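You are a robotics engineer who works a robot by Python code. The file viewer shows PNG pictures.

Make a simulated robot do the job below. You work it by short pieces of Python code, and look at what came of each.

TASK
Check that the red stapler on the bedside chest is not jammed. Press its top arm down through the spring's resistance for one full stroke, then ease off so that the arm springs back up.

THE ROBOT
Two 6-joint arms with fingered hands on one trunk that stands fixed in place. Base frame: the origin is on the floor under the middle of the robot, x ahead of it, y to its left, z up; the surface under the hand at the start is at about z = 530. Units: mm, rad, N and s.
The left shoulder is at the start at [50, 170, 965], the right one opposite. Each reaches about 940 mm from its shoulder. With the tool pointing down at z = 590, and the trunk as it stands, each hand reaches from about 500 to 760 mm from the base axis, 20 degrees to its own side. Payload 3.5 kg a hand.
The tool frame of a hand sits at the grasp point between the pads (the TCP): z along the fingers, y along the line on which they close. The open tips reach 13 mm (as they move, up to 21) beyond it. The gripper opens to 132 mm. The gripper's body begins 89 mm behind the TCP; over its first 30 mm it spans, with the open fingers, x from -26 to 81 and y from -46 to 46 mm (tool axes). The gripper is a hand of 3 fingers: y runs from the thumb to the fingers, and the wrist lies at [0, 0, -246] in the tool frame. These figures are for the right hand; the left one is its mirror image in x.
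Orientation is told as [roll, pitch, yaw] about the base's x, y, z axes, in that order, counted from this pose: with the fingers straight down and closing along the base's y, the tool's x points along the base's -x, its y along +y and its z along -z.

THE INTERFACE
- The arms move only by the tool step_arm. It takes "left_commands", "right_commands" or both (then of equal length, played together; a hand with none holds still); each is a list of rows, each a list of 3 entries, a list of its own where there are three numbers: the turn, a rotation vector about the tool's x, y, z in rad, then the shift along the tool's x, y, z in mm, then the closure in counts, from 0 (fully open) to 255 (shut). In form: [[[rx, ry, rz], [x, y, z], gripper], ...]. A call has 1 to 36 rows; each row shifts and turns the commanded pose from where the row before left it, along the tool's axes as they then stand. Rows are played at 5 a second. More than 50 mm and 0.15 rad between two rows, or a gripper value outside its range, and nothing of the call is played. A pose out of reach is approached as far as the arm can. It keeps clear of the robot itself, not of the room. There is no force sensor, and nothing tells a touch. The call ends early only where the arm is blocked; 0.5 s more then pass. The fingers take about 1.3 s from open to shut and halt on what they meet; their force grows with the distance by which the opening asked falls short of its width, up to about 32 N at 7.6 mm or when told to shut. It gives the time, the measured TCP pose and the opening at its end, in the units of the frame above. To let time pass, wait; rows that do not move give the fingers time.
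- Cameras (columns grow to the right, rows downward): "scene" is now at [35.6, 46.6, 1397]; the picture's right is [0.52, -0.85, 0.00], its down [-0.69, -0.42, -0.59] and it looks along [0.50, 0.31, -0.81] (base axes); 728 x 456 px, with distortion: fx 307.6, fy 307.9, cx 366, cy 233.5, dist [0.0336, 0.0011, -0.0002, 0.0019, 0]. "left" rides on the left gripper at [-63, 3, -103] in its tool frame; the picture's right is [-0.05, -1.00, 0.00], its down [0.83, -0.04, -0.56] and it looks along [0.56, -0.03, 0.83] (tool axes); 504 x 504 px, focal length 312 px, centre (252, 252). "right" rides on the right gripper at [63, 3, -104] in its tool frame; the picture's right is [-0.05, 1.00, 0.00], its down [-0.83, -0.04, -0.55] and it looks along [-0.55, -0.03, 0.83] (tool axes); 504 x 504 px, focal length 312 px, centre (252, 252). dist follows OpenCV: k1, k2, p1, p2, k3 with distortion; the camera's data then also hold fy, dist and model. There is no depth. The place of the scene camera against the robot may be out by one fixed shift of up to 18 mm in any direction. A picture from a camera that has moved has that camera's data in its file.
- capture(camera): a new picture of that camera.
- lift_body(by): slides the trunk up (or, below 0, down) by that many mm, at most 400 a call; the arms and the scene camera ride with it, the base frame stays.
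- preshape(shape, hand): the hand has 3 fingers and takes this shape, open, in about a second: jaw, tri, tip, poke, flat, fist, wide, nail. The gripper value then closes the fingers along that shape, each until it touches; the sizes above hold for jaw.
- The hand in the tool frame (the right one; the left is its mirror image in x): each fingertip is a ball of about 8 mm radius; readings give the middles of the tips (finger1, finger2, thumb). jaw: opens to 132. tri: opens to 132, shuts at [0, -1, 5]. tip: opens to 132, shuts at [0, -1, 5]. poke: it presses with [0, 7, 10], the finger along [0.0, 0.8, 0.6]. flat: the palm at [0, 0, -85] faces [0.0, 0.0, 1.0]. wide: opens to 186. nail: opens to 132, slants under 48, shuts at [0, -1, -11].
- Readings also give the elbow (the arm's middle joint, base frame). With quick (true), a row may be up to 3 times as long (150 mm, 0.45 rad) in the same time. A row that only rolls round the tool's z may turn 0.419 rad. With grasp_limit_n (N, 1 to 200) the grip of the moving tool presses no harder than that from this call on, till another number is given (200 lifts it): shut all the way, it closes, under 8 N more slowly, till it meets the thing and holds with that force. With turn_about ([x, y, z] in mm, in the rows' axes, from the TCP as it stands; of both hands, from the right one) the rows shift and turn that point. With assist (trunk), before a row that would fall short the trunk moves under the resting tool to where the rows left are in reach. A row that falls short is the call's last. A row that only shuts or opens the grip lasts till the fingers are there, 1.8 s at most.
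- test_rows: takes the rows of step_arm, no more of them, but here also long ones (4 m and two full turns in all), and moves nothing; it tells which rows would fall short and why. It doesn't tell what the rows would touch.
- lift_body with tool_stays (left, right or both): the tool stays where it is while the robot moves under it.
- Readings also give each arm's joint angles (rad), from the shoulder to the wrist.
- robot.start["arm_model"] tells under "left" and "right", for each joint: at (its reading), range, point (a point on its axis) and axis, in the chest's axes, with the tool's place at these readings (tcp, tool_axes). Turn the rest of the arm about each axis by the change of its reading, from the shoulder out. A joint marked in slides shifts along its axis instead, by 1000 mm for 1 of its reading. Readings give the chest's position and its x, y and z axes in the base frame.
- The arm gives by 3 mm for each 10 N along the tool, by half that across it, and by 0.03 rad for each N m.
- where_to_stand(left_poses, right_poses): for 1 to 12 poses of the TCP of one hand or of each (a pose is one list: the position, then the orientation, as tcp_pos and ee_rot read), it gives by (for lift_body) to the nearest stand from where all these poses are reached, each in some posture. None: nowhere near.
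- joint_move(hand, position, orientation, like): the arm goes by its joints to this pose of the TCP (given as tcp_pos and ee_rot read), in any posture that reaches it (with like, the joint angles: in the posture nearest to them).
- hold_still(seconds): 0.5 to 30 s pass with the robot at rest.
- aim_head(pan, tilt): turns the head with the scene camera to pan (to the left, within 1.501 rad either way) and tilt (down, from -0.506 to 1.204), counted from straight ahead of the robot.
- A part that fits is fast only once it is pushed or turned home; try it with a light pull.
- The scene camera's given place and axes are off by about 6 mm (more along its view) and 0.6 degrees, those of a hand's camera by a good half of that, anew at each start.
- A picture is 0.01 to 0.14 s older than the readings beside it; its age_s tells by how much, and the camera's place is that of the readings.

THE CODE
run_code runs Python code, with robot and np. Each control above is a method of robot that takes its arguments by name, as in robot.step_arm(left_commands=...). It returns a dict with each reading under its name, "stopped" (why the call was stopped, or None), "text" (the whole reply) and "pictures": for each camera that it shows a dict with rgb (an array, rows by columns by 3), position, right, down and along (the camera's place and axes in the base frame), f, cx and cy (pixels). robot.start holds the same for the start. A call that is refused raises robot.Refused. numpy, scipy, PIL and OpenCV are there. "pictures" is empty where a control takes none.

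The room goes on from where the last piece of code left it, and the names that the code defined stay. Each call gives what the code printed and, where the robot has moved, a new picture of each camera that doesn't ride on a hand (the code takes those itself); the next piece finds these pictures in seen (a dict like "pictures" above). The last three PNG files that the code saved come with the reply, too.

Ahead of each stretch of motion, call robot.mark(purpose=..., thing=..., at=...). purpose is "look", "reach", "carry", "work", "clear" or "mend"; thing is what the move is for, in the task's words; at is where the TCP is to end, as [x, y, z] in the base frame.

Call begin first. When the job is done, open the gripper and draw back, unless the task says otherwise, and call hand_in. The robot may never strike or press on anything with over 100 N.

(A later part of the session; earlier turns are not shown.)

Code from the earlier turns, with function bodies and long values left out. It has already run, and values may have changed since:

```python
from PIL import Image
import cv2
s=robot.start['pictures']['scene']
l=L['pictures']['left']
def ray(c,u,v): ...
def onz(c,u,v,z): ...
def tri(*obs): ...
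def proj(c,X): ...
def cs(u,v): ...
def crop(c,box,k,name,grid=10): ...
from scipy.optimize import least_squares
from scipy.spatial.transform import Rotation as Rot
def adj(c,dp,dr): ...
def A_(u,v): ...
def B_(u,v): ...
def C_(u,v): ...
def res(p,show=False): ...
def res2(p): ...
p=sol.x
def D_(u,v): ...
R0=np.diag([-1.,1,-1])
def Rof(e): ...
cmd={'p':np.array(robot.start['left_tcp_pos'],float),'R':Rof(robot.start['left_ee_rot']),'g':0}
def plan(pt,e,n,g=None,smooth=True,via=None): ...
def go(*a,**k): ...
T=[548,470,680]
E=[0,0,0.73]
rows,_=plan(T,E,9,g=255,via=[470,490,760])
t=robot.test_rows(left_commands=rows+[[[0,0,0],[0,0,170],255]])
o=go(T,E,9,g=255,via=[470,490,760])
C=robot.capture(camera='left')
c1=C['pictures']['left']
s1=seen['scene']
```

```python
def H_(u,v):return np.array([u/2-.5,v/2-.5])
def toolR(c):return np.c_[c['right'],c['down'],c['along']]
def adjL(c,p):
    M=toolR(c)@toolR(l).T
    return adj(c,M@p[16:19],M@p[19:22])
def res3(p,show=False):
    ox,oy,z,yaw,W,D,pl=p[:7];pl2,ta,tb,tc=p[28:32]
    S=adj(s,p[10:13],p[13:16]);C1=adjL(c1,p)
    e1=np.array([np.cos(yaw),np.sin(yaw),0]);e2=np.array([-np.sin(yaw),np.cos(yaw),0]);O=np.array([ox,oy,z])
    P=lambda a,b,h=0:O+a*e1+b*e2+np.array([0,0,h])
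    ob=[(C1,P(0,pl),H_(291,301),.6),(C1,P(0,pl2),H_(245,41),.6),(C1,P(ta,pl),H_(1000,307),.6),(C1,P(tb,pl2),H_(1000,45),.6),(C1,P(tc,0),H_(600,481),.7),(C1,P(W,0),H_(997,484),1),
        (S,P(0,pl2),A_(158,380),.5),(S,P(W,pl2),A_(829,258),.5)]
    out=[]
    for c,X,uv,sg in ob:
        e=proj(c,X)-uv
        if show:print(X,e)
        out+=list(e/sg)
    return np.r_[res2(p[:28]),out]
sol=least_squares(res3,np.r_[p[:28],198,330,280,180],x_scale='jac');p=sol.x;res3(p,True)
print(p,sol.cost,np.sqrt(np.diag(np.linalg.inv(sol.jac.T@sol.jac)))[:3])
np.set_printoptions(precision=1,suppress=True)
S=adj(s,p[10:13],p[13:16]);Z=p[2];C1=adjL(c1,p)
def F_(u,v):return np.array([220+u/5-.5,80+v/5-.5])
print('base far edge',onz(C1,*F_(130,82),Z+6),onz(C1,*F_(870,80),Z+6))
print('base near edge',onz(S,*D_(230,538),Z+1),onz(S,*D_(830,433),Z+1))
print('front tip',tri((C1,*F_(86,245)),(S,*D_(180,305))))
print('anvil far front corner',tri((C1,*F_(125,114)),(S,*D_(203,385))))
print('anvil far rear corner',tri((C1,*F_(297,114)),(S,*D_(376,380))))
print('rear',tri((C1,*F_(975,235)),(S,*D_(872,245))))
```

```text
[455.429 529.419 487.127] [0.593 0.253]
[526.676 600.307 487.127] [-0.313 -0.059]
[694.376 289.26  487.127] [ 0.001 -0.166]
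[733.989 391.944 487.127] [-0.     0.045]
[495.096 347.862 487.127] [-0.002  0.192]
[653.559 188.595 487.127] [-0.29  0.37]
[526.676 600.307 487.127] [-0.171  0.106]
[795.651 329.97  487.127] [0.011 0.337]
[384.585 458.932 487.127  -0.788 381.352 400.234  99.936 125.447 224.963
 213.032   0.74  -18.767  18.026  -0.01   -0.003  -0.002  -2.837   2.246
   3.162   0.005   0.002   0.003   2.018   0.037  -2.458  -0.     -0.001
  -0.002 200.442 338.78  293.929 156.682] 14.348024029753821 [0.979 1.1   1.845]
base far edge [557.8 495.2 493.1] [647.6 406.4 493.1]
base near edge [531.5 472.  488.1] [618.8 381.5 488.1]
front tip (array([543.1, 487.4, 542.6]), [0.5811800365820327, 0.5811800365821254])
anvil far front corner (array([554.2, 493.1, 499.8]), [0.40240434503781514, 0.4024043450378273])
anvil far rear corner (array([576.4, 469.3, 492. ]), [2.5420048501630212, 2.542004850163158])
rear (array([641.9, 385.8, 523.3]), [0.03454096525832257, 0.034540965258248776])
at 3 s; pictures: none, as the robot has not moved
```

```python
av=np.array([1,-1,0])/2**.5;nv=np.array([1,1,0])/2**.5;zv=np.array([0,0,1.])
def W_(a,n,z):return a*av+n*nv+z*zv
def redness(c):
    im=c['rgb'].astype(float);return (im[...,0]-im[...,1])/(im[...,0]+im[...,1]+10)
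from scipy.ndimage import map_coordinates
def span(c,a,z,th=.27):
    ns=np.arange(690,770,.25);uv=np.array([proj(c,W_(a,n,z)) for n in ns])
    v=map_coordinates(redness(c),[uv[:,1],uv[:,0]],order=1);k=ns[v>th]
    return (k.min(),k.max()) if len(k) else None
for a in (45,50,55,60,70,90,120,160):
    print('a',a)
    for z in (530,535,540,545,550,555):
        print('   ',z,span(C1,a,z),span(S,a,z))
print(C1['position']@nv,C1['position']@av,S['position']@nv)
```

```text
a 45
    530 (np.float64(709.25), np.float64(740.5)) (np.float64(718.25), np.float64(746.75))
    535 (np.float64(710.75), np.float64(741.25)) (np.float64(714.0), np.float64(743.0))
    540 (np.float64(712.25), np.float64(741.75)) (np.float64(709.75), np.float64(739.25))
    545 (np.float64(714.0), np.float64(742.25)) (np.float64(705.75), np.float64(735.5))
    550 (np.float64(715.5), np.float64(742.75)) (np.float64(701.5), np.float64(731.75))
    555 (np.float64(717.0), np.float64(743.25)) (np.float64(697.75), np.float64(728.0))
a 50
    530 (np.float64(708.0), np.float64(741.5)) (np.float64(714.5), np.float64(749.25))
    535 (np.float64(709.5), np.float64(742.25)) (np.float64(710.75), np.float64(745.25))
    540 (np.float64(711.0), np.float64(743.0)) (np.float64(706.75), np.float64(741.25))
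    545 (np.float64(712.5), np.float64(743.75)) (np.float64(703.0), np.float64(737.25))
    550 (np.float64(713.75), np.float64(744.5)) (np.float64(699.0), np.float64(733.25))
    555 (np.float64(715.25), np.float64(745.5)) (np.float64(695.25), np.float64(729.25))
a 55
    530 (np.float64(707.5), np.float64(741.5)) (np.float64(713.5), np.float64(750.5))
    535 (np.float64(709.0), np.float64(742.25)) (np.float64(709.75), np.float64(746.75))
    540 (np.float64(710.25), np.float64(744.5)) (np.float64(705.75), np.float64(742.75))
    545 (np.float64(711.75), np.float64(745.25)) (np.float64(702.0), np.float64(739.0))
    550 (np.float64(713.25), np.float64(746.0)) (np.float64(698.25), np.float64(735.0))
    555 (np.float64(714.75), np.float64(746.75)) (np.float64(694.25), np.float64(731.0))
a 60
    530 (np.float64(706.75), np.float64(742.75)) (np.float64(712.0), np.float64(750.75))
    535 (np.float64(708.25), np.float64(743.5)) (np.float64(708.25), np.float64(746.75))
    540 (np.float64(709.75), np.float64(744.25)) (np.float64(704.5), np.float64(742.5))
    545 (np.float64(711.25), np.float64(745.0)) (np.float64(700.75), np.float64(738.5))
    550 (np.float64(712.5), np.float64(746.0)) (np.float64(697.0), np.float64(734.5))
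    555 (np.float64(714.0), np.float64(746.75)) (np.float64(693.25), np.float64(730.5))
a 70
    530 (np.float64(706.25), np.float64(743.0)) (np.float64(712.5), np.float64(752.0))
    535 (np.float64(707.75), np.float64(743.75)) (np.float64(708.75), np.float64(748.25))
    540 (np.float64(709.25), np.float64(744.5)) (np.float64(705.0), np.float64(744.25))
    545 (np.float64(710.75), np.float64(745.25)) (np.float64(701.0), np.float64(740.25))
    550 (np.float64(712.25), np.float64(746.25)) (np.float64(697.25), np.float64(736.5))
    555 (np.float64(713.5), np.float64(747.0)) (np.float64(693.5), np.float64(732.5))
a 90
    530 (np.float64(706.0), np.float64(744.0)) (np.float64(710.0), np.float64(752.5))
    535 (np.float64(707.5), np.float64(744.5)) (np.float64(706.5), np.float64(748.75))
    540 (np.float64(709.0), np.float64(745.25)) (np.float64(702.75), np.float64(744.75))
    545 (np.float64(710.75), np.float64(746.0)) (np.float64(699.0), np.float64(740.75))
    550 (np.float64(712.25), np.float64(746.75)) (np.float64(695.5), np.float64(736.75))
    555 (np.float64(713.75), np.float64(747.75)) (np.float64(691.75), np.float64(732.75))
a 120
    530 (np.float64(708.25), np.float64(744.0)) (np.float64(708.75), np.float64(750.75))
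    535 (np.float64(709.75), np.float64(744.5)) (np.float64(705.25), np.float64(746.75))
    540 (np.float64(711.5), np.float64(745.25)) (np.float64(701.5), np.float64(742.75))
    545 (np.float64(712.75), np.float64(746.0)) (np.float64(697.75), np.float64(739.0))
    550 (np.float64(714.5), np.float64(746.75)) (np.float64(694.0), np.float64(735.0))
    555 (np.float64(716.25), np.float64(747.5)) (np.float64(690.25), np.float64(730.75))
a 160
    530 (np.float64(711.5), np.float64(744.0)) (np.float64(703.75), np.float64(743.75))
    535 (np.float64(713.0), np.float64(745.25)) (np.float64(700.0), np.float64(739.5))
    540 (np.float64(714.75), np.float64(745.75)) (np.float64(695.25), np.float64(735.5))
    545 (np.float64(716.25), np.float64(746.25)) (np.float64(690.0), np.float64(731.5))
    550 (np.float64(718.0), np.float64(746.75)) (np.float64(690.0), np.float64(727.25))
    555 (np.float64(719.75), np.float64(747.0)) (np.float64(690.0), np.float64(723.25))
782.6034265207145 52.203621556525825 45.377256121641594
at 3 s; pictures: none, as the robot has not moved
```

```python
cmd['p']=np.array(o['left_tcp_pos'],float);cmd['R']=Rof([0,0,0.73])
T=W_(61,726.5,571)
robot.mark(purpose="reach",thing="red stapler's top arm",at=T.round(1).tolist())
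o=go(T,[0,0,0.785],6);print(T,o['text'])
c2=robot.capture(camera='left')['pictures']['left']
C2=adjL(c2,p)
from PIL import ImageDraw
def tipsW(o):
    Rm=Rof(o['left_ee_rot']);return [np.array(o['left_tcp_pos'])+Rm@np.array(t) for t in o['left_fingertips']]
im=Image.fromarray(c2['rgb']).resize((1008,1008),Image.BICUBIC);d=ImageDraw.Draw(im)
for X in tipsW(o):
    print('tip a,n,z',X@av,X@nv,X[2])
    for cc,col in((c2,'cyan'),(C2,'yellow')):
        u,v=(proj(cc,X)+.5)*2;rr=2*cc['f']*9/((X-cc['position'])@cc['along']);d.ellipse([u-rr,v-rr,u+rr,v+rr],outline=col)
im.save('l.png')
s2=robot.capture(camera='scene')['pictures']['scene']
crop(s2,(310,190,380,250),14,'a.png',5)
```

```text
[556.8 470.6 571. ] clock: 5.1
left_tcp_pos: [556.3, 469.7, 570.6]
left_ee_rot: [0.003, 0.004, 0.788]
left_gripper_width: 0.2
left_shape: jaw
left_fingertips: [[-11.6, -2.5, 1.7], [11.8, -2.8, 2.0], [0.3, -0.2, 0.9]]
left_joint angles: [0.536, 1.326, 0.0, 0.187, -0.003, -1.33, 1.824]
left_elbow: [472.8, 419.9, 843.4]
right_tcp_pos: [633.3, 84.9, 809.8]
right_ee_rot: [-0.001, 0.001, -0.001]
right_gripper_width: 131.8
right_shape: jaw
right_fingertips: [[11.7, 73.3, 4.9], [-11.9, 73.8, 5.6], [0.1, -74.2, 4.2]]
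right_joint angles: [-0.412, 1.714, 0.0, 0.222, 0.0, -1.716, -1.159]
right_elbow: [542.7, 45.8, 1042.6]
left joints allow a turn about the tool's z of: [4.712, -1.047]
trunk travel left (down, up): [-450.0, 260.0]
chest position: [2.9, 1.7, 963.4]
chest axes: [[1.0, 0.0, -0.001], [0.0, 1.0, -0.0007], [0.001, 0.0007, 1.0]]
head pan, tilt: [0.548, 0.941]
tip a,n,z 63.70016430508587 737.0910867919873 568.846121444898
tip a,n,z 64.06014749634512 713.6909278124674 568.6388249538331
tip a,n,z 61.43353560362676 725.1884718902734 569.700611252455
at 5 s; pictures: scene, l.png, a.png
```

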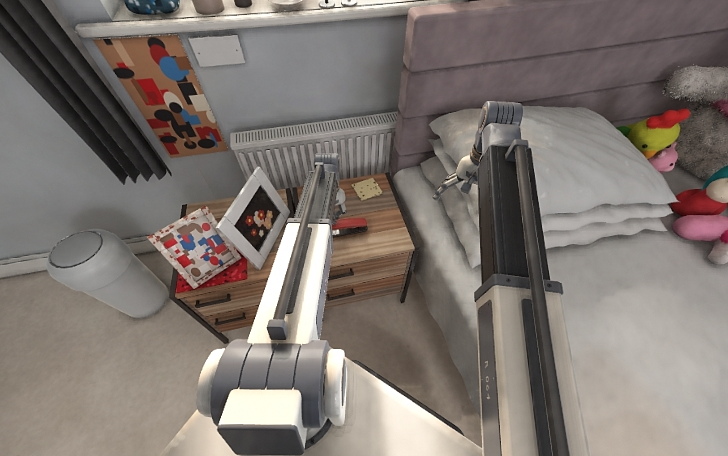

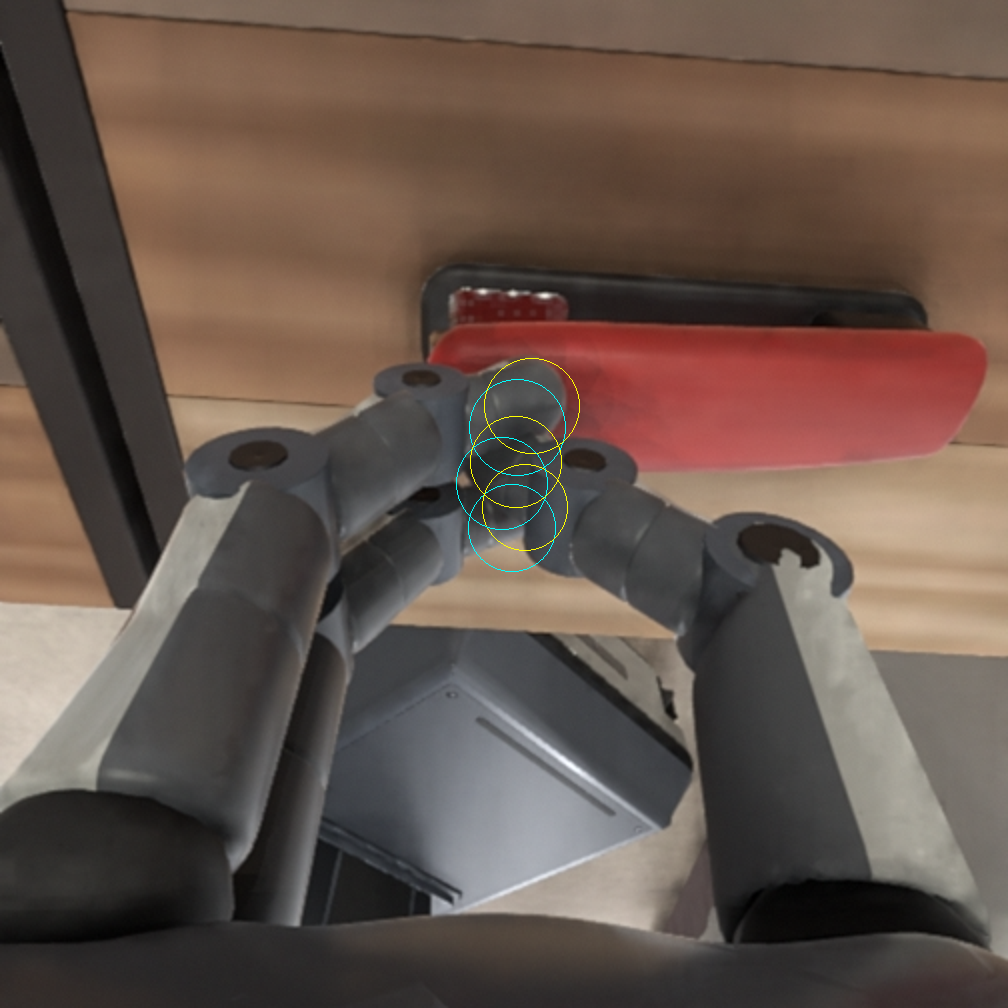

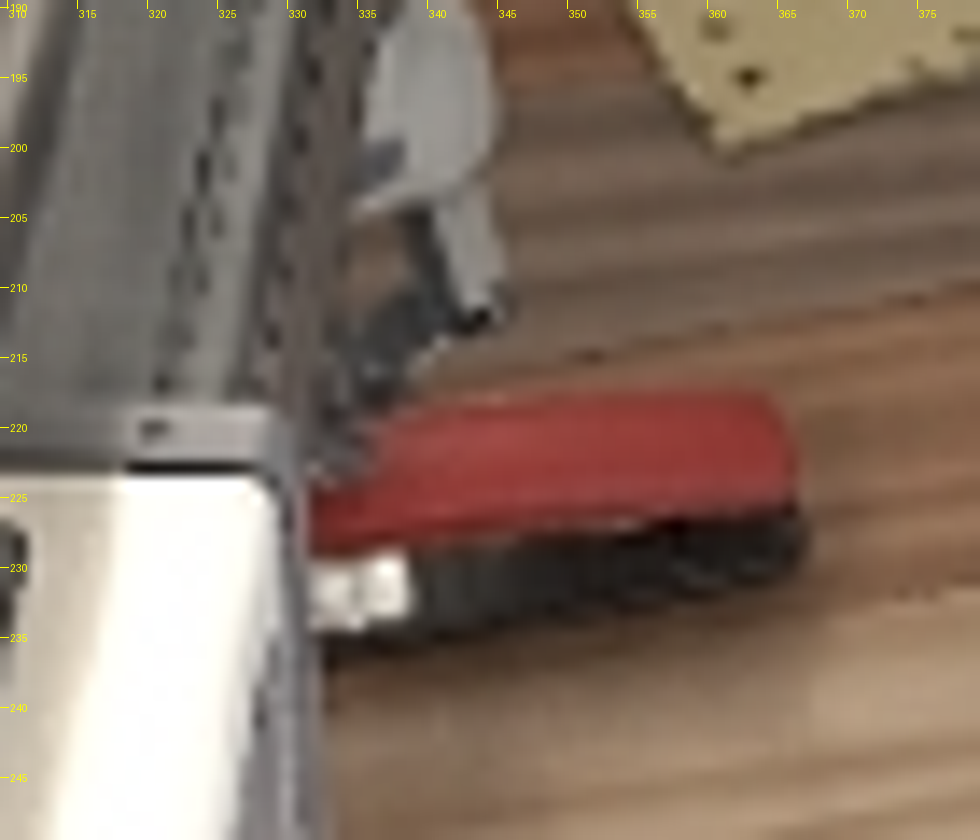

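```python
for a in (70,90,120,160):
    print(a,[(z,span(C2,a,z),span(C1,a,z)) for z in (535,540)])
for uv in ((470,265),(890,290)):
    X=onz(C2,*H_(*uv),Z+6);print(X@av,X@nv)
X,e=tri((C2,*H_(452,289)),(C1,*F_(125,114)));print('anvil corner',X@av,X@nv,X[2],e)
X,e=tri((C2,*H_(568,295)),(C1,*F_(297,114)));print('anvil corner',X@av,X@nv,X[2],e)
crop(c2,(190,115,504,250),4,'b.png',20)
```

```text
70 [(535, (np.float64(732.0), np.float64(747.0)), (np.float64(707.75), np.float64(743.75))), (540, (np.float64(733.5), np.float64(748.0)), (np.float64(709.25), np.float64(744.5)))]
90 [(535, (np.float64(711.0), np.float64(743.75)), (np.float64(707.5), np.float64(744.5))), (540, (np.float64(713.0), np.float64(745.25)), (np.float64(709.0), np.float64(745.25)))]
120 [(535, (np.float64(707.75), np.float64(744.75)), (np.float64(709.75), np.float64(744.5))), (540, (np.float64(711.0), np.float64(746.5)), (np.float64(711.5), np.float64(745.25)))]
160 [(535, (np.float64(714.25), np.float64(745.25)), (np.float64(713.0), np.float64(745.25))), (540, (np.float64(717.75), np.float64(746.5)), (np.float64(714.75), np.float64(745.75)))]
47.60493324342986 744.1182751670743
168.06620762840356 744.2463325497092
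anvil corner 43.96185506818835 742.2025823418539 511.5034750908555 [0.041647157678500954, 0.04164715767845046]
anvil corner 72.66044028284571 743.1890754741356 515.4418970743834 [1.1526645985074575, 1.1526645985075497]
at 5 s; pictures: b.png
```

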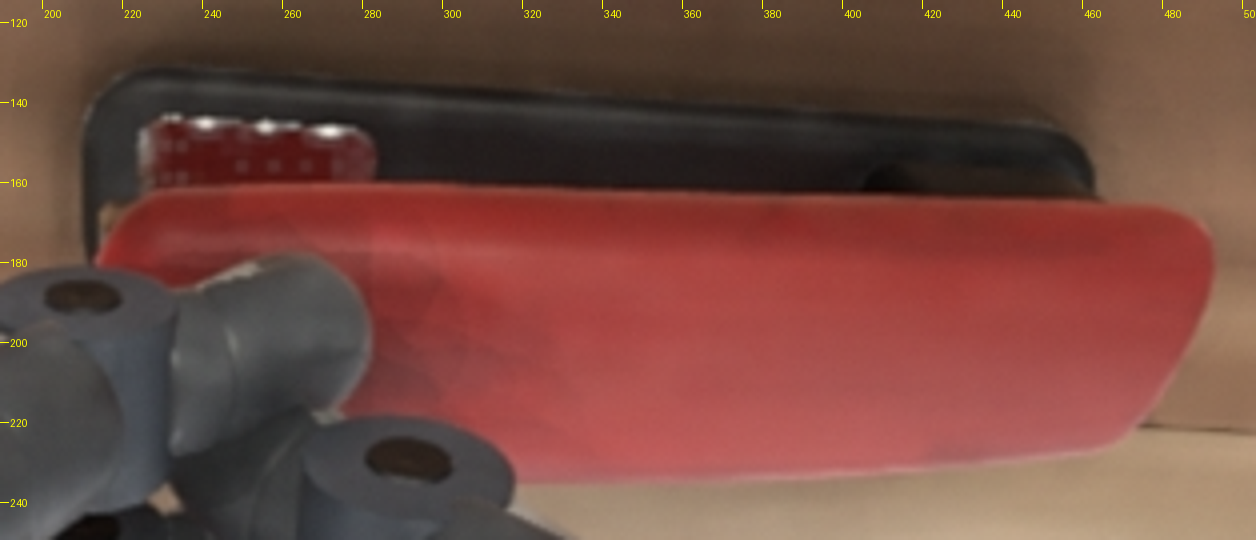

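```python
def path(pts):
    rows=[]
    for q in pts:
        rows.append([[0,0,0],(cmd['R'].T@(q-cmd['p'])).tolist(),cmd['g']]);cmd['p']=q
    return robot.step_arm(left_commands=rows)
def aof(z):return 61-max(0,min(556-z,22))*0.18
def report(o,tag):
    P=np.array(o['left_tcp_pos']);print('stopped',o['stopped'],'clock',o['clock'])
    print('cmd',cmd['p']@av,cmd['p']@nv,cmd['p'][2],'meas',P@av,P@nv,P[2],o['left_ee_rot'],o['left_fingertips'],o['chest position'],o['left_joint angles'])
    c=robot.capture(camera='left')['pictures']['left'];sc=robot.capture(camera='scene')['pictures']['scene']
    Image.fromarray(c['rgb']).resize((1008,1008),Image.BICUBIC).save('l.png');crop(sc,(310,190,380,250),14,'a.png',5)
    hist[tag]=(o,c,sc)
hist={'pre':(o,c2,s2)}
robot.mark(purpose="work",thing="red stapler's top arm",at=W_(aof(532),726.5,532).round(1).tolist())
o=path([W_(aof(z),727.2,z) for z in (566,560,555,550,545,540,536,532)])
report(o,'p1')
```

```text
stopped None clock 7.3
cmd 57.03999999999999 727.2 532.0 meas 55.15432893255066 725.9158215661096 541.3 [0.0, 0.0, 0.786] [[-12.5, -3.6, 0.3], [12.7, -3.9, 0.3], [-0.2, 1.2, -0.3]] [0.0, -0.3, 963.9] [0.545, 1.278, 0.0, 0.194, -0.002, -1.276, 1.813]
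at 7 s; pictures: scene, l.png, a.png
```

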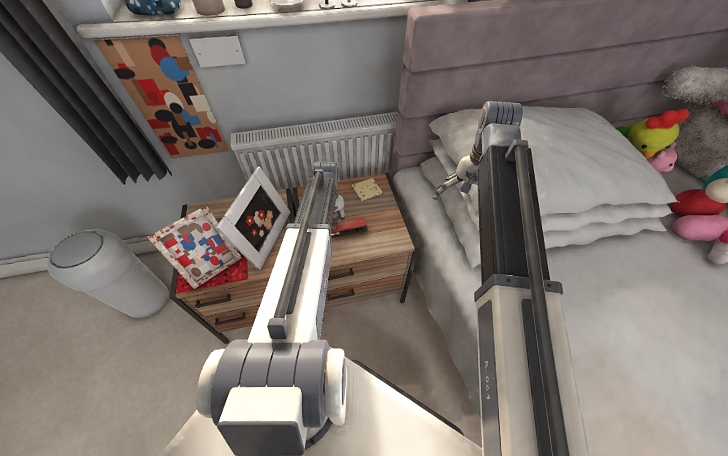

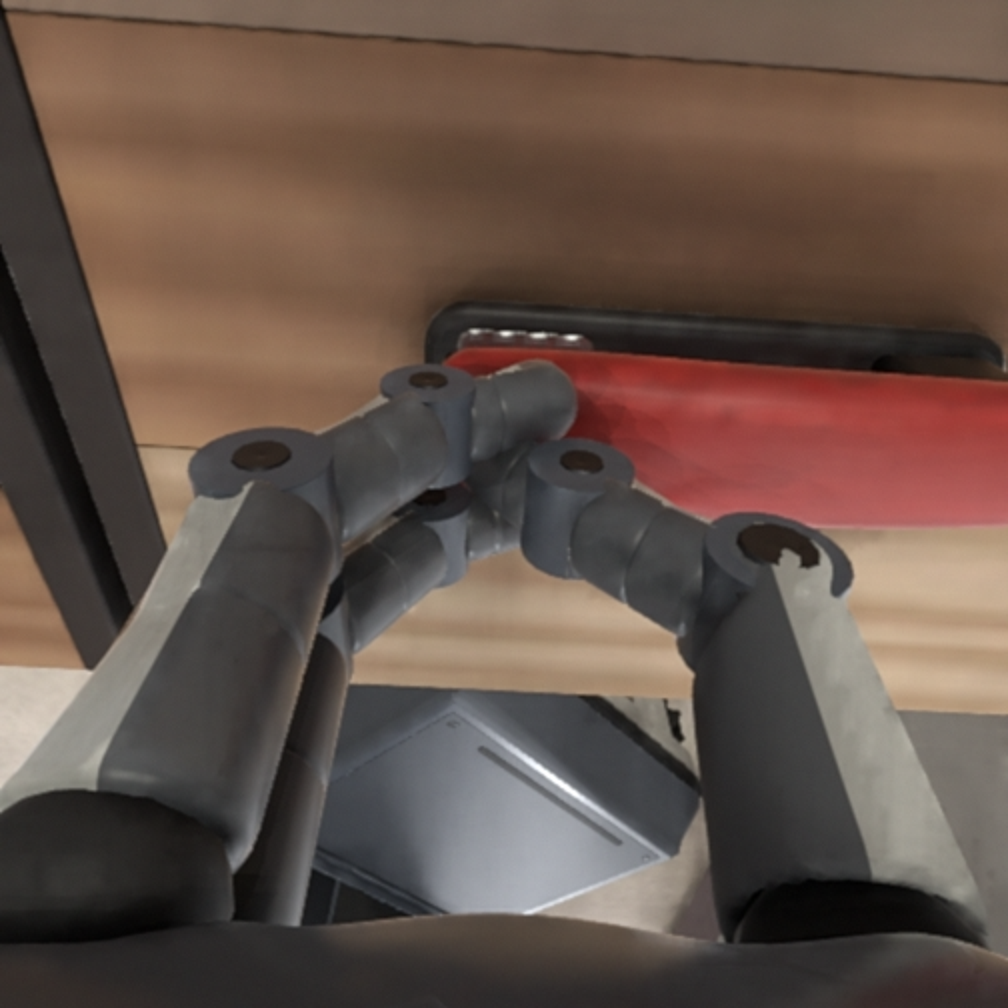

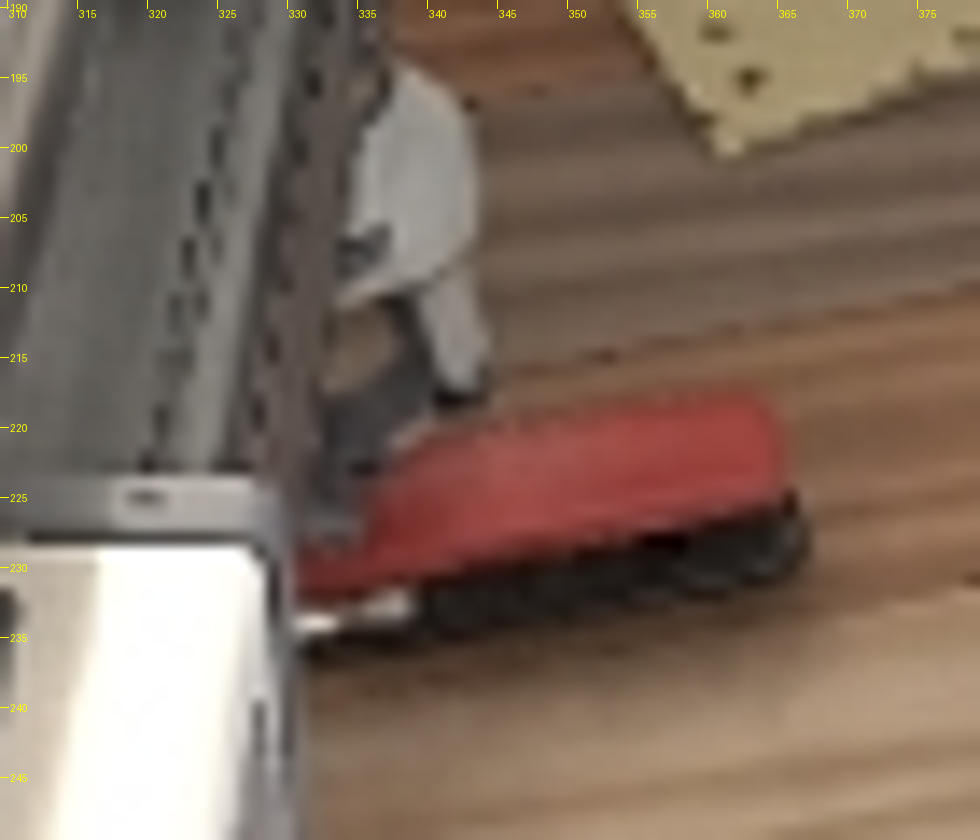

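```python
robot.mark(purpose="work",thing="red stapler's top arm",at=W_(57,726.5,526).round(1).tolist())
o=path([W_(57,727.2,z) for z in (529,526)])
report(o,'p2')
```

```text
stopped None clock 8.2
cmd 56.99999999999996 727.1999999999999 526.0 meas 52.60874452027911 725.9158215661097 538.0 [-0.002, -0.002, 0.784] [[-12.0, -7.1, -2.1], [11.9, -5.8, -1.7], [-0.1, 4.3, -1.2]] [-1.1, -0.1, 964.4] [0.548, 1.272, 0.0, 0.195, 0.0, -1.272, 1.808]
at 8 s; pictures: scene, l.png, a.png
```

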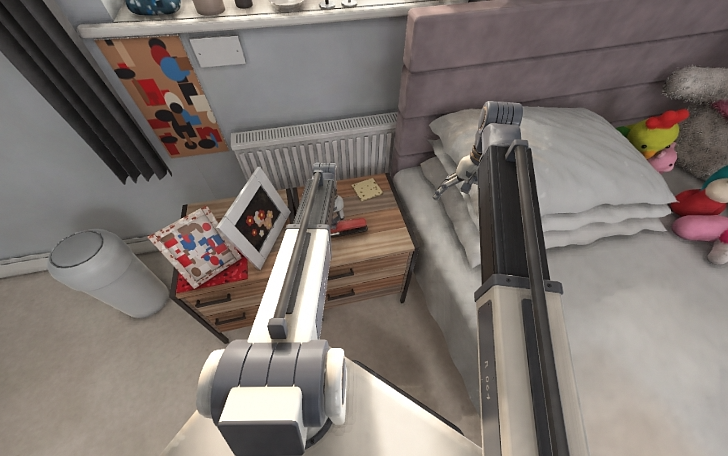

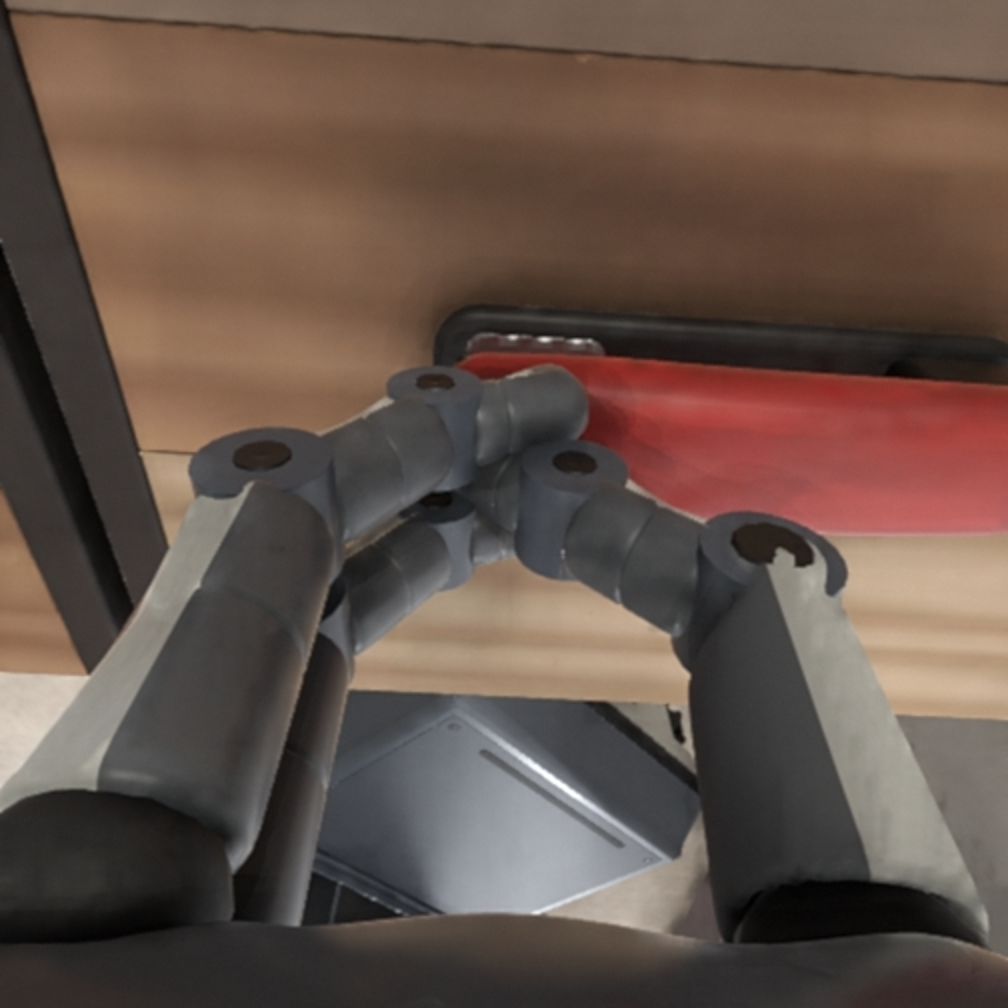

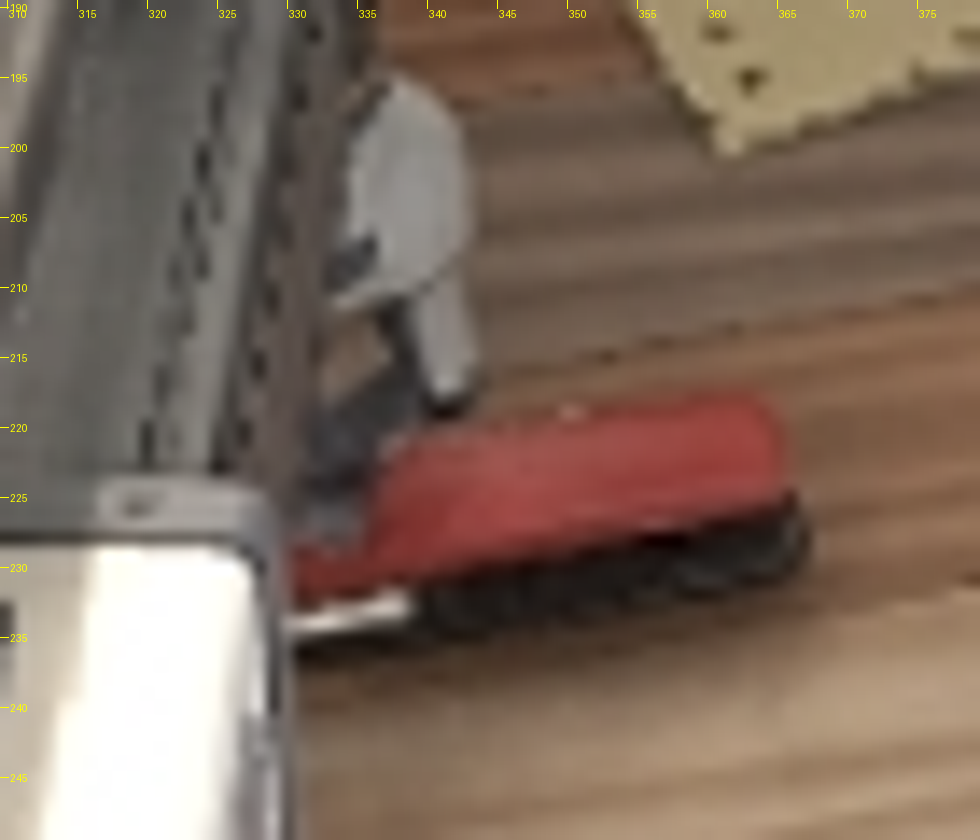

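```python
def edges(c,a,nlist,z,img,th):
    uv=np.array([proj(c,W_(a,n,z)) for n in nlist]);return map_coordinates(img,[uv[:,1],uv[:,0]],order=1)
for tag,(oo,c,sc) in hist.items():
    Cc=adjL(c,p);cp=Cc['position'];print(tag,'cam a,n,z',np.array([cp@av,cp@nv,cp[2]]))
    g=cv2.GaussianBlur(c['rgb'].astype(np.float32),(0,0),.6);red=(g[...,0]-g[...,1])/(g[...,0]+g[...,1]+10)
    ns=np.arange(690,770,.1)
    for a in (95,105,120,135):
        v=edges(Cc,a,ns,530,red,0);k=ns[v>.25]
        # base far edge (dark against wood)
        vb=edges(Cc,a,ns,493,g[...,0]-g[...,2],0);m=(ns>741)&(ns<755);kb=ns[m][vb[m]<9]
        n1,n2=k.min(),k.max()
        # height at which the outline is 35 mm wide
        zz=cp[2]-(cp[2]-530)*35/(n2-n1)
        zn=cp[2]-(cp[2]-530)*(cp@nv-709.5)/(cp@nv-n1)
        print('   a',a,np.array([n1,n2,zz,zn]),'base edge',round(kb.max(),1) if len(kb) else None)
ims=[]
for tag,(oo,c,sc) in hist.items():
    ims.append(np.array(Image.fromarray(sc['rgb']).crop((322,212,374,242)).resize((52*12,30*12),Image.LANCZOS)))
ims=[np.array(Image.fromarray(s['rgb']).crop((322,212,374,242)).resize((52*12,30*12),Image.LANCZOS))]+ims
Image.fromarray(np.vstack([np.hstack(ims[:2]),np.hstack(ims[2:4])])).save('a.png')
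for tag,(oo,c,sc) in hist.items():
    Sc=adj(sc,p[10:13],p[13:16]);im=sc['rgb'].astype(float);rd=im[...,0]-im[...,1]
    print(tag,sc['position'])
    for u in (338,341,344,350,356,362):
        col=rd[:,u-1:u+2].mean(1);top=col[222:229].max();vs=np.arange(222,236,.02);vv=np.interp(vs,np.arange(len(col)),col)
        vlow=vs[vv>top/2].max()
        pp,dd=ray(Sc,u,vlow);X=pp+dd*(709.5-pp@nv)/(dd@nv)
        print('   ',u,round(vlow,2),np.array([X@av,X[2]]))
```

```text
pre cam a,n,z [ 56.7 787.2 676.8]
   a 95 [705.  742.4 539.4 538. ] base edge 743.3
   a 105 [703.1 742.8 547.4 541.2] base edge 743.5
   a 120 [704.2 743.2 545.1 539.4] base edge 743.2
   a 135 [706.  744.3 542.6 536.3] base edge 743.1
p1 cam a,n,z [ 49.9 788.5 647.8]
   a 95 [711.7 746.9 530.7 526.6] base edge 744.3
   a 105 [711.4 746.4 530.  527.1] base edge 743.8
   a 120 [710.8 746.5 532.3 528. ] base edge 743.5
   a 135 [710.1 746.4 534.2 529.1] base edge 743.3
p2 cam a,n,z [ 47.7 788.2 645.5]
   a 95 [711.6 746.4 529.3 526.8] base edge 743.5
   a 105 [713.2 746.2 523.  524.3] base edge 743.1
   a 120 [710.3 746.1 532.6 528.8] base edge 743.1
   a 135 [709.3 745.9 535.1 530.3] base edge 743.6
pre [  35.9   46.5 1397. ]
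    338 228.64 [ 73.8 532.1]
    341 228.28 [ 84.7 531. ]
    344 227.74 [ 95.7 530.9]
    350 227.04 [117.6 528.4]
    356 226.44 [139.8 525.3]
    362 225.84 [162.2 522.1]
p1 [  33.9   45.2 1397.5]
    338 231.32 [ 72.6 516.8]
    341 230.58 [ 83.7 517.8]
    344 229.76 [ 94.9 519.4]
    350 228.72 [117.2 518.9]
    356 227.46 [139.6 519.7]
    362 226.1 [162.1 521.1]
p2 [  33.1   45.1 1397.3]
    338 231.26 [ 72.4 517.2]
    341 230.48 [ 83.5 518.5]
    344 229.68 [ 94.7 520. ]
    350 228.64 [116.9 519.5]
    356 227.42 [139.3 520.1]
    362 226.12 [161.9 521.1]
at 8 s; pictures: a.png
```

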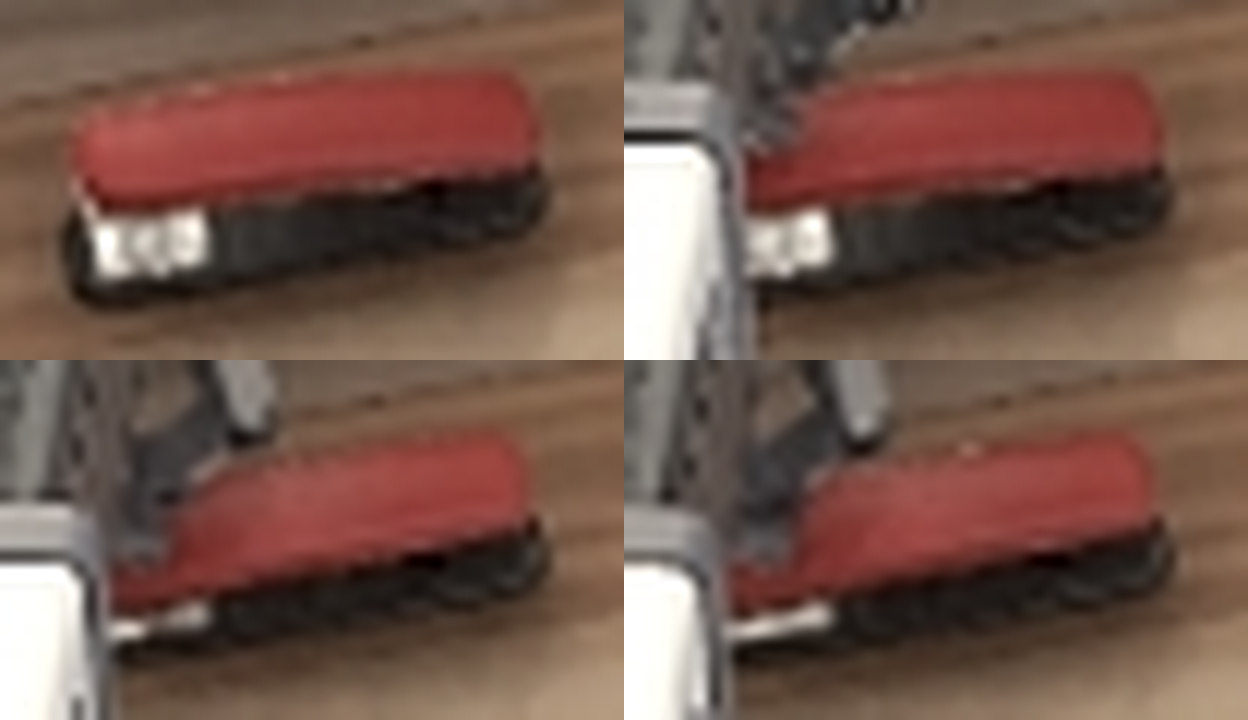

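```python
for z in (495,498,501,504,507):
    Xn=onz(S,*D_(290,487),z);Xf=onz(C2,*H_(510,291),z)
    print(z,round(Xn@nv,1),round(Xf@nv,1),round((Xn@nv+Xf@nv)/2,1))
# rectified views of the plane z=517 with the camera poses
def rect(c,z,a0=25,a1=150,n0=700,n1=760,k=10):
    aa,nn=np.meshgrid(np.arange(a0,a1,1/k),np.arange(n1,n0,-1/k))
    X=aa[...,None]*av+nn[...,None]*nv+z*zv-c['position']
    u=c['f']*(X@c['right'])/(X@c['along'])+c['cx'];v=c['f']*(X@c['down'])/(X@c['along'])+c['cy']
    return cv2.remap(c['rgb'],u.astype(np.float32),v.astype(np.float32),cv2.INTER_CUBIC)
out=[]
for tag in ('pre','p1','p2'):
    Cc=adjL(hist[tag][1],p);im=rect(Cc,500,n0=720,n1=755);out.append((255*(im/255.)**.7).astype(np.uint8))
    g=im.astype(float)
    for a0,a1 in ((48,56),(62,72),(80,100),(100,125)):
        pr=g[:,(a0-25)*10:(a1-25)*10].mean(1);ns=755-np.arange(len(pr))/10
        rg=pr[:,0]-pr[:,1];gr=np.gradient(cv2.GaussianBlur(rg[:,None],(0,0),3)[:,0]);m=(ns<743)&(ns>728)
        nr=ns[m][gr[m].argmax()]
        gb=np.gradient(cv2.GaussianBlur((pr[:,0]-pr[:,2])[:,None],(0,0),3)[:,0]);m=(ns<750)&(ns>741)
        nb=ns[m][gb[m].argmin()]
        cp=Cc['position'];cn=cp@nv
        # base edge taken at z 493; correct the camera's n by it
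        nb493=cn+(nb-cn)*(cp[2]-493)/(cp[2]-500);cn2=cn+(744.3-nb493);nr2=nr+(744.3-nb493)
        zr=cp[2]-(cp[2]-500)*(cn2-743.3)/(cn2-nr2)
        print(tag,(a0,a1),round(nr,2),round(nb493,2),'red edge z',round(zr,1))
Image.fromarray(np.vstack(out)).save('b.png')
for tag in hist:print(tag,hist[tag][0]['chest axes'])
```

```text
495 714.4 738.1 726.3
498 712.2 738.9 725.6
501 710.0 739.7 724.9
504 707.9 740.5 724.2
507 705.7 741.3 723.5
pre (48, 56) 738.5 744.79 red edge z 519.2
pre (62, 72) 738.3 744.37 red edge z 518.3
pre (80, 100) 732.4 744.16 red edge z 534.7
pre (100, 125) 733.0 744.27 red edge z 533.5
p1 (48, 56) 736.0 745.35 red edge z 523.5
p1 (62, 72) 736.3 745.24 red edge z 522.5
p1 (80, 100) 736.0 745.03 red edge z 522.6
p1 (100, 125) 735.5 744.82 red edge z 523.2
p2 (48, 56) 735.4 744.81 red edge z 523.2
p2 (62, 72) 735.8 744.91 red edge z 522.5
p2 (80, 100) 735.5 744.6 red edge z 522.4
p2 (100, 125) 734.9 744.49 red edge z 523.5
pre [[1.0, 0.0, -0.001], [0.0, 1.0, -0.0007], [0.001, 0.0007, 1.0]]
p1 [[1.0, 0.0001, 0.0004], [-0.0001, 1.0, 0.0003], [-0.0004, -0.0003, 1.0]]
p2 [[1.0, 0.0003, 0.001], [-0.0003, 1.0, 0.0004], [-0.001, -0.0004, 1.0]]
at 8 s; pictures: b.png
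```

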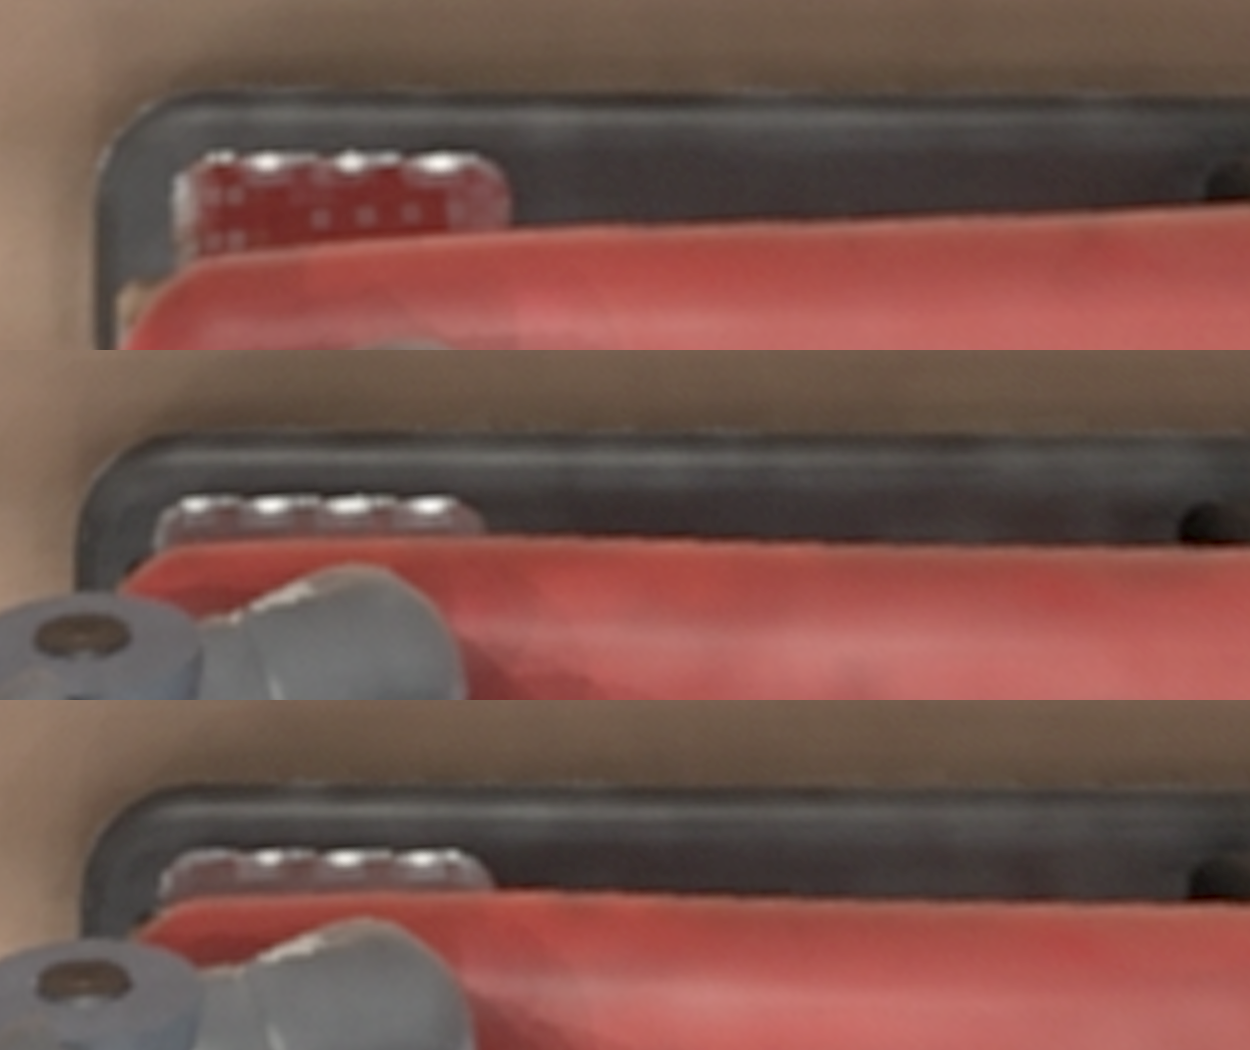

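```python
robot.mark(purpose="work",thing="red stapler's top arm",at=W_(56,726.5,518).round(1).tolist())
o=path([W_(56.5,727.2,522),W_(56,727.2,518)])
report(o,'p3')
def redz(tag):
    Cc=adjL(hist[tag][1],p);im=rect(Cc,500,n0=720,n1=755);g=im.astype(float);r_=[]
    for a0,a1 in ((48,56),(62,72),(80,100),(100,125)):
        pr=g[:,(a0-25)*10:(a1-25)*10].mean(1);ns=755-np.arange(len(pr))/10
        gr=np.gradient(cv2.GaussianBlur((pr[:,0]-pr[:,1])[:,None],(0,0),3)[:,0]);m=(ns<743)&(ns>728);nr=ns[m][gr[m].argmax()]
        gb=np.gradient(cv2.GaussianBlur((pr[:,0]-pr[:,2])[:,None],(0,0),3)[:,0]);m=(ns<750)&(ns>741);nb=ns[m][gb[m].argmin()]
        cp=Cc['position'];cn=cp@nv;nb493=cn+(nb-cn)*(cp[2]-493)/(cp[2]-500);dd=744.3-nb493
        r_.append(cp[2]-(cp[2]-500)*(cn+dd-743.3)/(cn-nr))
    return np.array(r_)
def scenez(sc):
    Sc=adj(sc,p[10:13],p[13:16]);im=sc['rgb'].astype(float);rd=im[...,0]-im[...,1];r_=[]
    for u in (338,341,344,350,356,362):
        col=rd[:,u-1:u+2].mean(1);top=col[222:229].max();vs=np.arange(222,236,.02);vv=np.interp(vs,np.arange(len(col)),col)
        pp,dd=ray(Sc,u,vs[vv>top/2].max());r_.append((pp+dd*(709.5-pp@nv)/(dd@nv))[2])
    return np.array(r_)
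for tag in hist:print(tag,redz(tag),scenez(hist[tag][2]))
```

```text
stopped None clock 9.1
cmd 55.99999999999996 727.1999999999999 518.0 meas 52.82087655463513 725.9865322442283 537.9 [-0.009, -0.007, 0.784] [[-12.0, -7.1, -2.1], [11.9, -5.8, -1.7], [0.1, 2.9, -0.8]] [-2.1, -0.3, 965.4] [0.552, 1.271, 0.0, 0.195, 0.007, -1.264, 1.803]
pre [519.2 518.3 534.7 533.5] [532.1 531.  530.9 528.4 525.3 522.1]
p1 [523.5 522.5 522.6 523.2] [516.8 517.8 519.4 518.9 519.7 521.1]
p2 [523.2 522.5 522.4 523.5] [517.2 518.5 520.  519.5 520.1 521.1]
p3 [523.2 522.5 522.4 523.2] [515.8 517.9 519.8 519.5 520.  521. ]
at 9 s; pictures: scene, l.png, a.png
```

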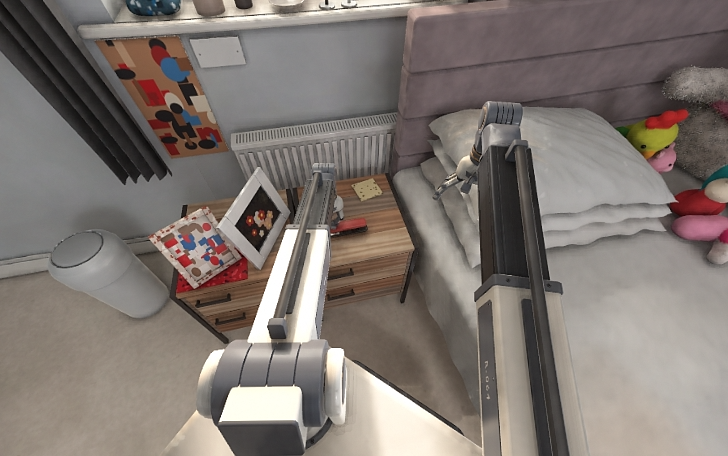

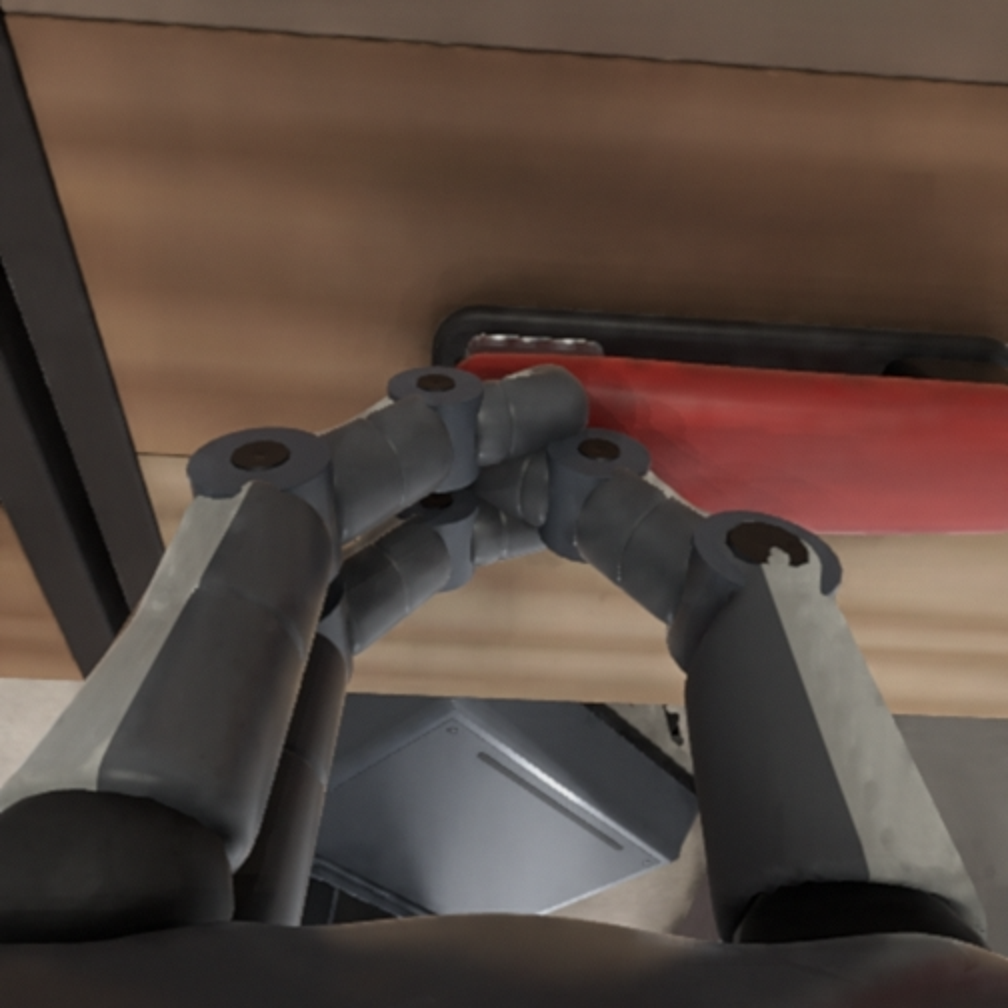

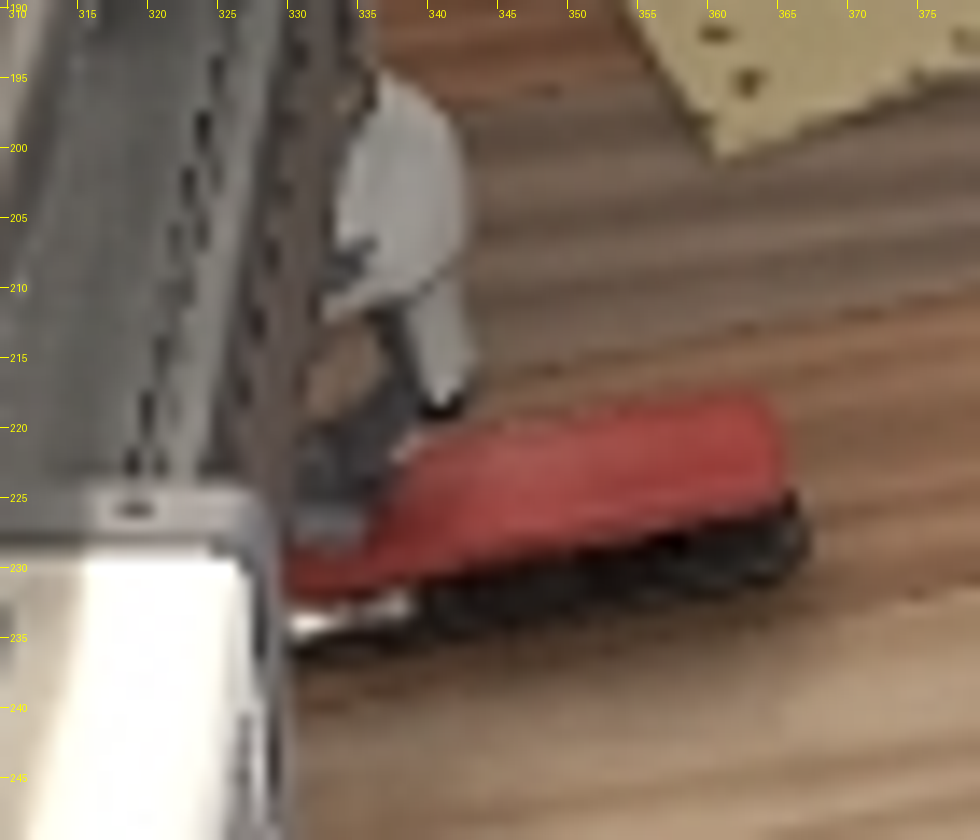

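```python
robot.mark(purpose="work",thing="red stapler's top arm",at=W_(61,727,570).round(1).tolist())
o=path([W_(a,727.2,z) for a,z in ((56,524),(56,531),(56.5,538),(58,545),(59.5,552),(61,560),(61,570))])
print(o['stopped'],o['left_tcp_pos'],o['left_fingertips'])
c=robot.capture(camera='left')['pictures']['left'];sc=robot.capture(camera='scene')['pictures']['scene']
hist['up']=(o,c,sc);print('pre',redz('pre'),scenez(hist['pre'][2]));print('up ',redz('up'),scenez(sc))
Image.fromarray(np.hstack([c2['rgb'],c['rgb']])).save('b.png')
if o['stopped'] is None and o['left_tcp_pos'][2]>565:
    T=[520,475,730]
    robot.mark(purpose="clear",thing="red stapler",at=T)
    rows,new=plan(T,[0,0,0.785],8,g=0,via=[557,471,660])
    for rw,g in zip(rows,(255,220,170,120,70,20,0,0)):rw[2]=g
    o=robot.step_arm(left_commands=rows);cmd.update(new);print(o['text'])
    c5=robot.capture(camera='left')['pictures']['left'];s5=robot.capture(camera='scene')['pictures']['scene']
    Image.fromarray(c5['rgb']).resize((1008,1008),Image.BICUBIC).save('l.png')
    Image.fromarray(np.hstack([np.array(Image.fromarray(q['rgb']).crop((318,208,378,248)).resize((720,480),Image.BICUBIC)) for q in (s,s5)])).save('a.png')
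    print(scenez(s),scenez(s5))
```

```text
None [555.7, 470.9, 568.7] [[-12.4, -3.8, 2.3], [11.8, -3.3, 2.2], [0.0, 3.2, -0.9]]
pre [519.2 518.3 534.7 533.5] [532.1 531.  530.9 528.4 525.3 522.1]
up  [519.  518.3 534.8 533.2] [532.9 531.3 531.2 528.7 525.6 522.5]
clock: 13.8
left_tcp_pos: [519.2, 474.6, 728.4]
left_ee_rot: [0.003, 0.001, 0.785]
left_gripper_width: 95.7
left_shape: jaw
left_fingertips: [[-11.7, 58.3, 6.5], [13.1, 58.1, 6.1], [-0.3, -57.3, 5.6]]
left_joint angles: [0.574, 1.592, 0.0, 0.138, -0.002, -1.592, 1.782]
left_elbow: [434.7, 421.9, 971.4]
right_tcp_pos: [632.8, 84.8, 809.4]
right_ee_rot: [-0.001, 0.001, -0.001]
right_gripper_width: 131.8
right_shape: jaw
right_fingertips: [[11.7, 73.3, 4.9], [-11.9, 73.8, 5.6], [0.1, -74.2, 4.2]]
right_joint angles: [-0.412, 1.714, 0.0, 0.222, 0.0, -1.716, -1.159]
right_elbow: [543.4, 44.7, 1040.9]
left joints allow a turn about the tool's z of: [4.712, -1.222]
trunk travel left (down, up): [-450.0, 260.0]
chest position: [1.4, 1.0, 963.9]
chest axes: [[1.0, 0.0, -0.001], [0.0, 1.0, -0.0007], [0.001, 0.0007, 1.0]]
head pan, tilt: [0.548, 0.941]
[532.5 531.2 531.1 528.9 525.3 522.3] [533.6 531.7 531.4 529.3 525.6 522.7]
at 14 s; pictures: scene, b.png, l.png, a.png
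```

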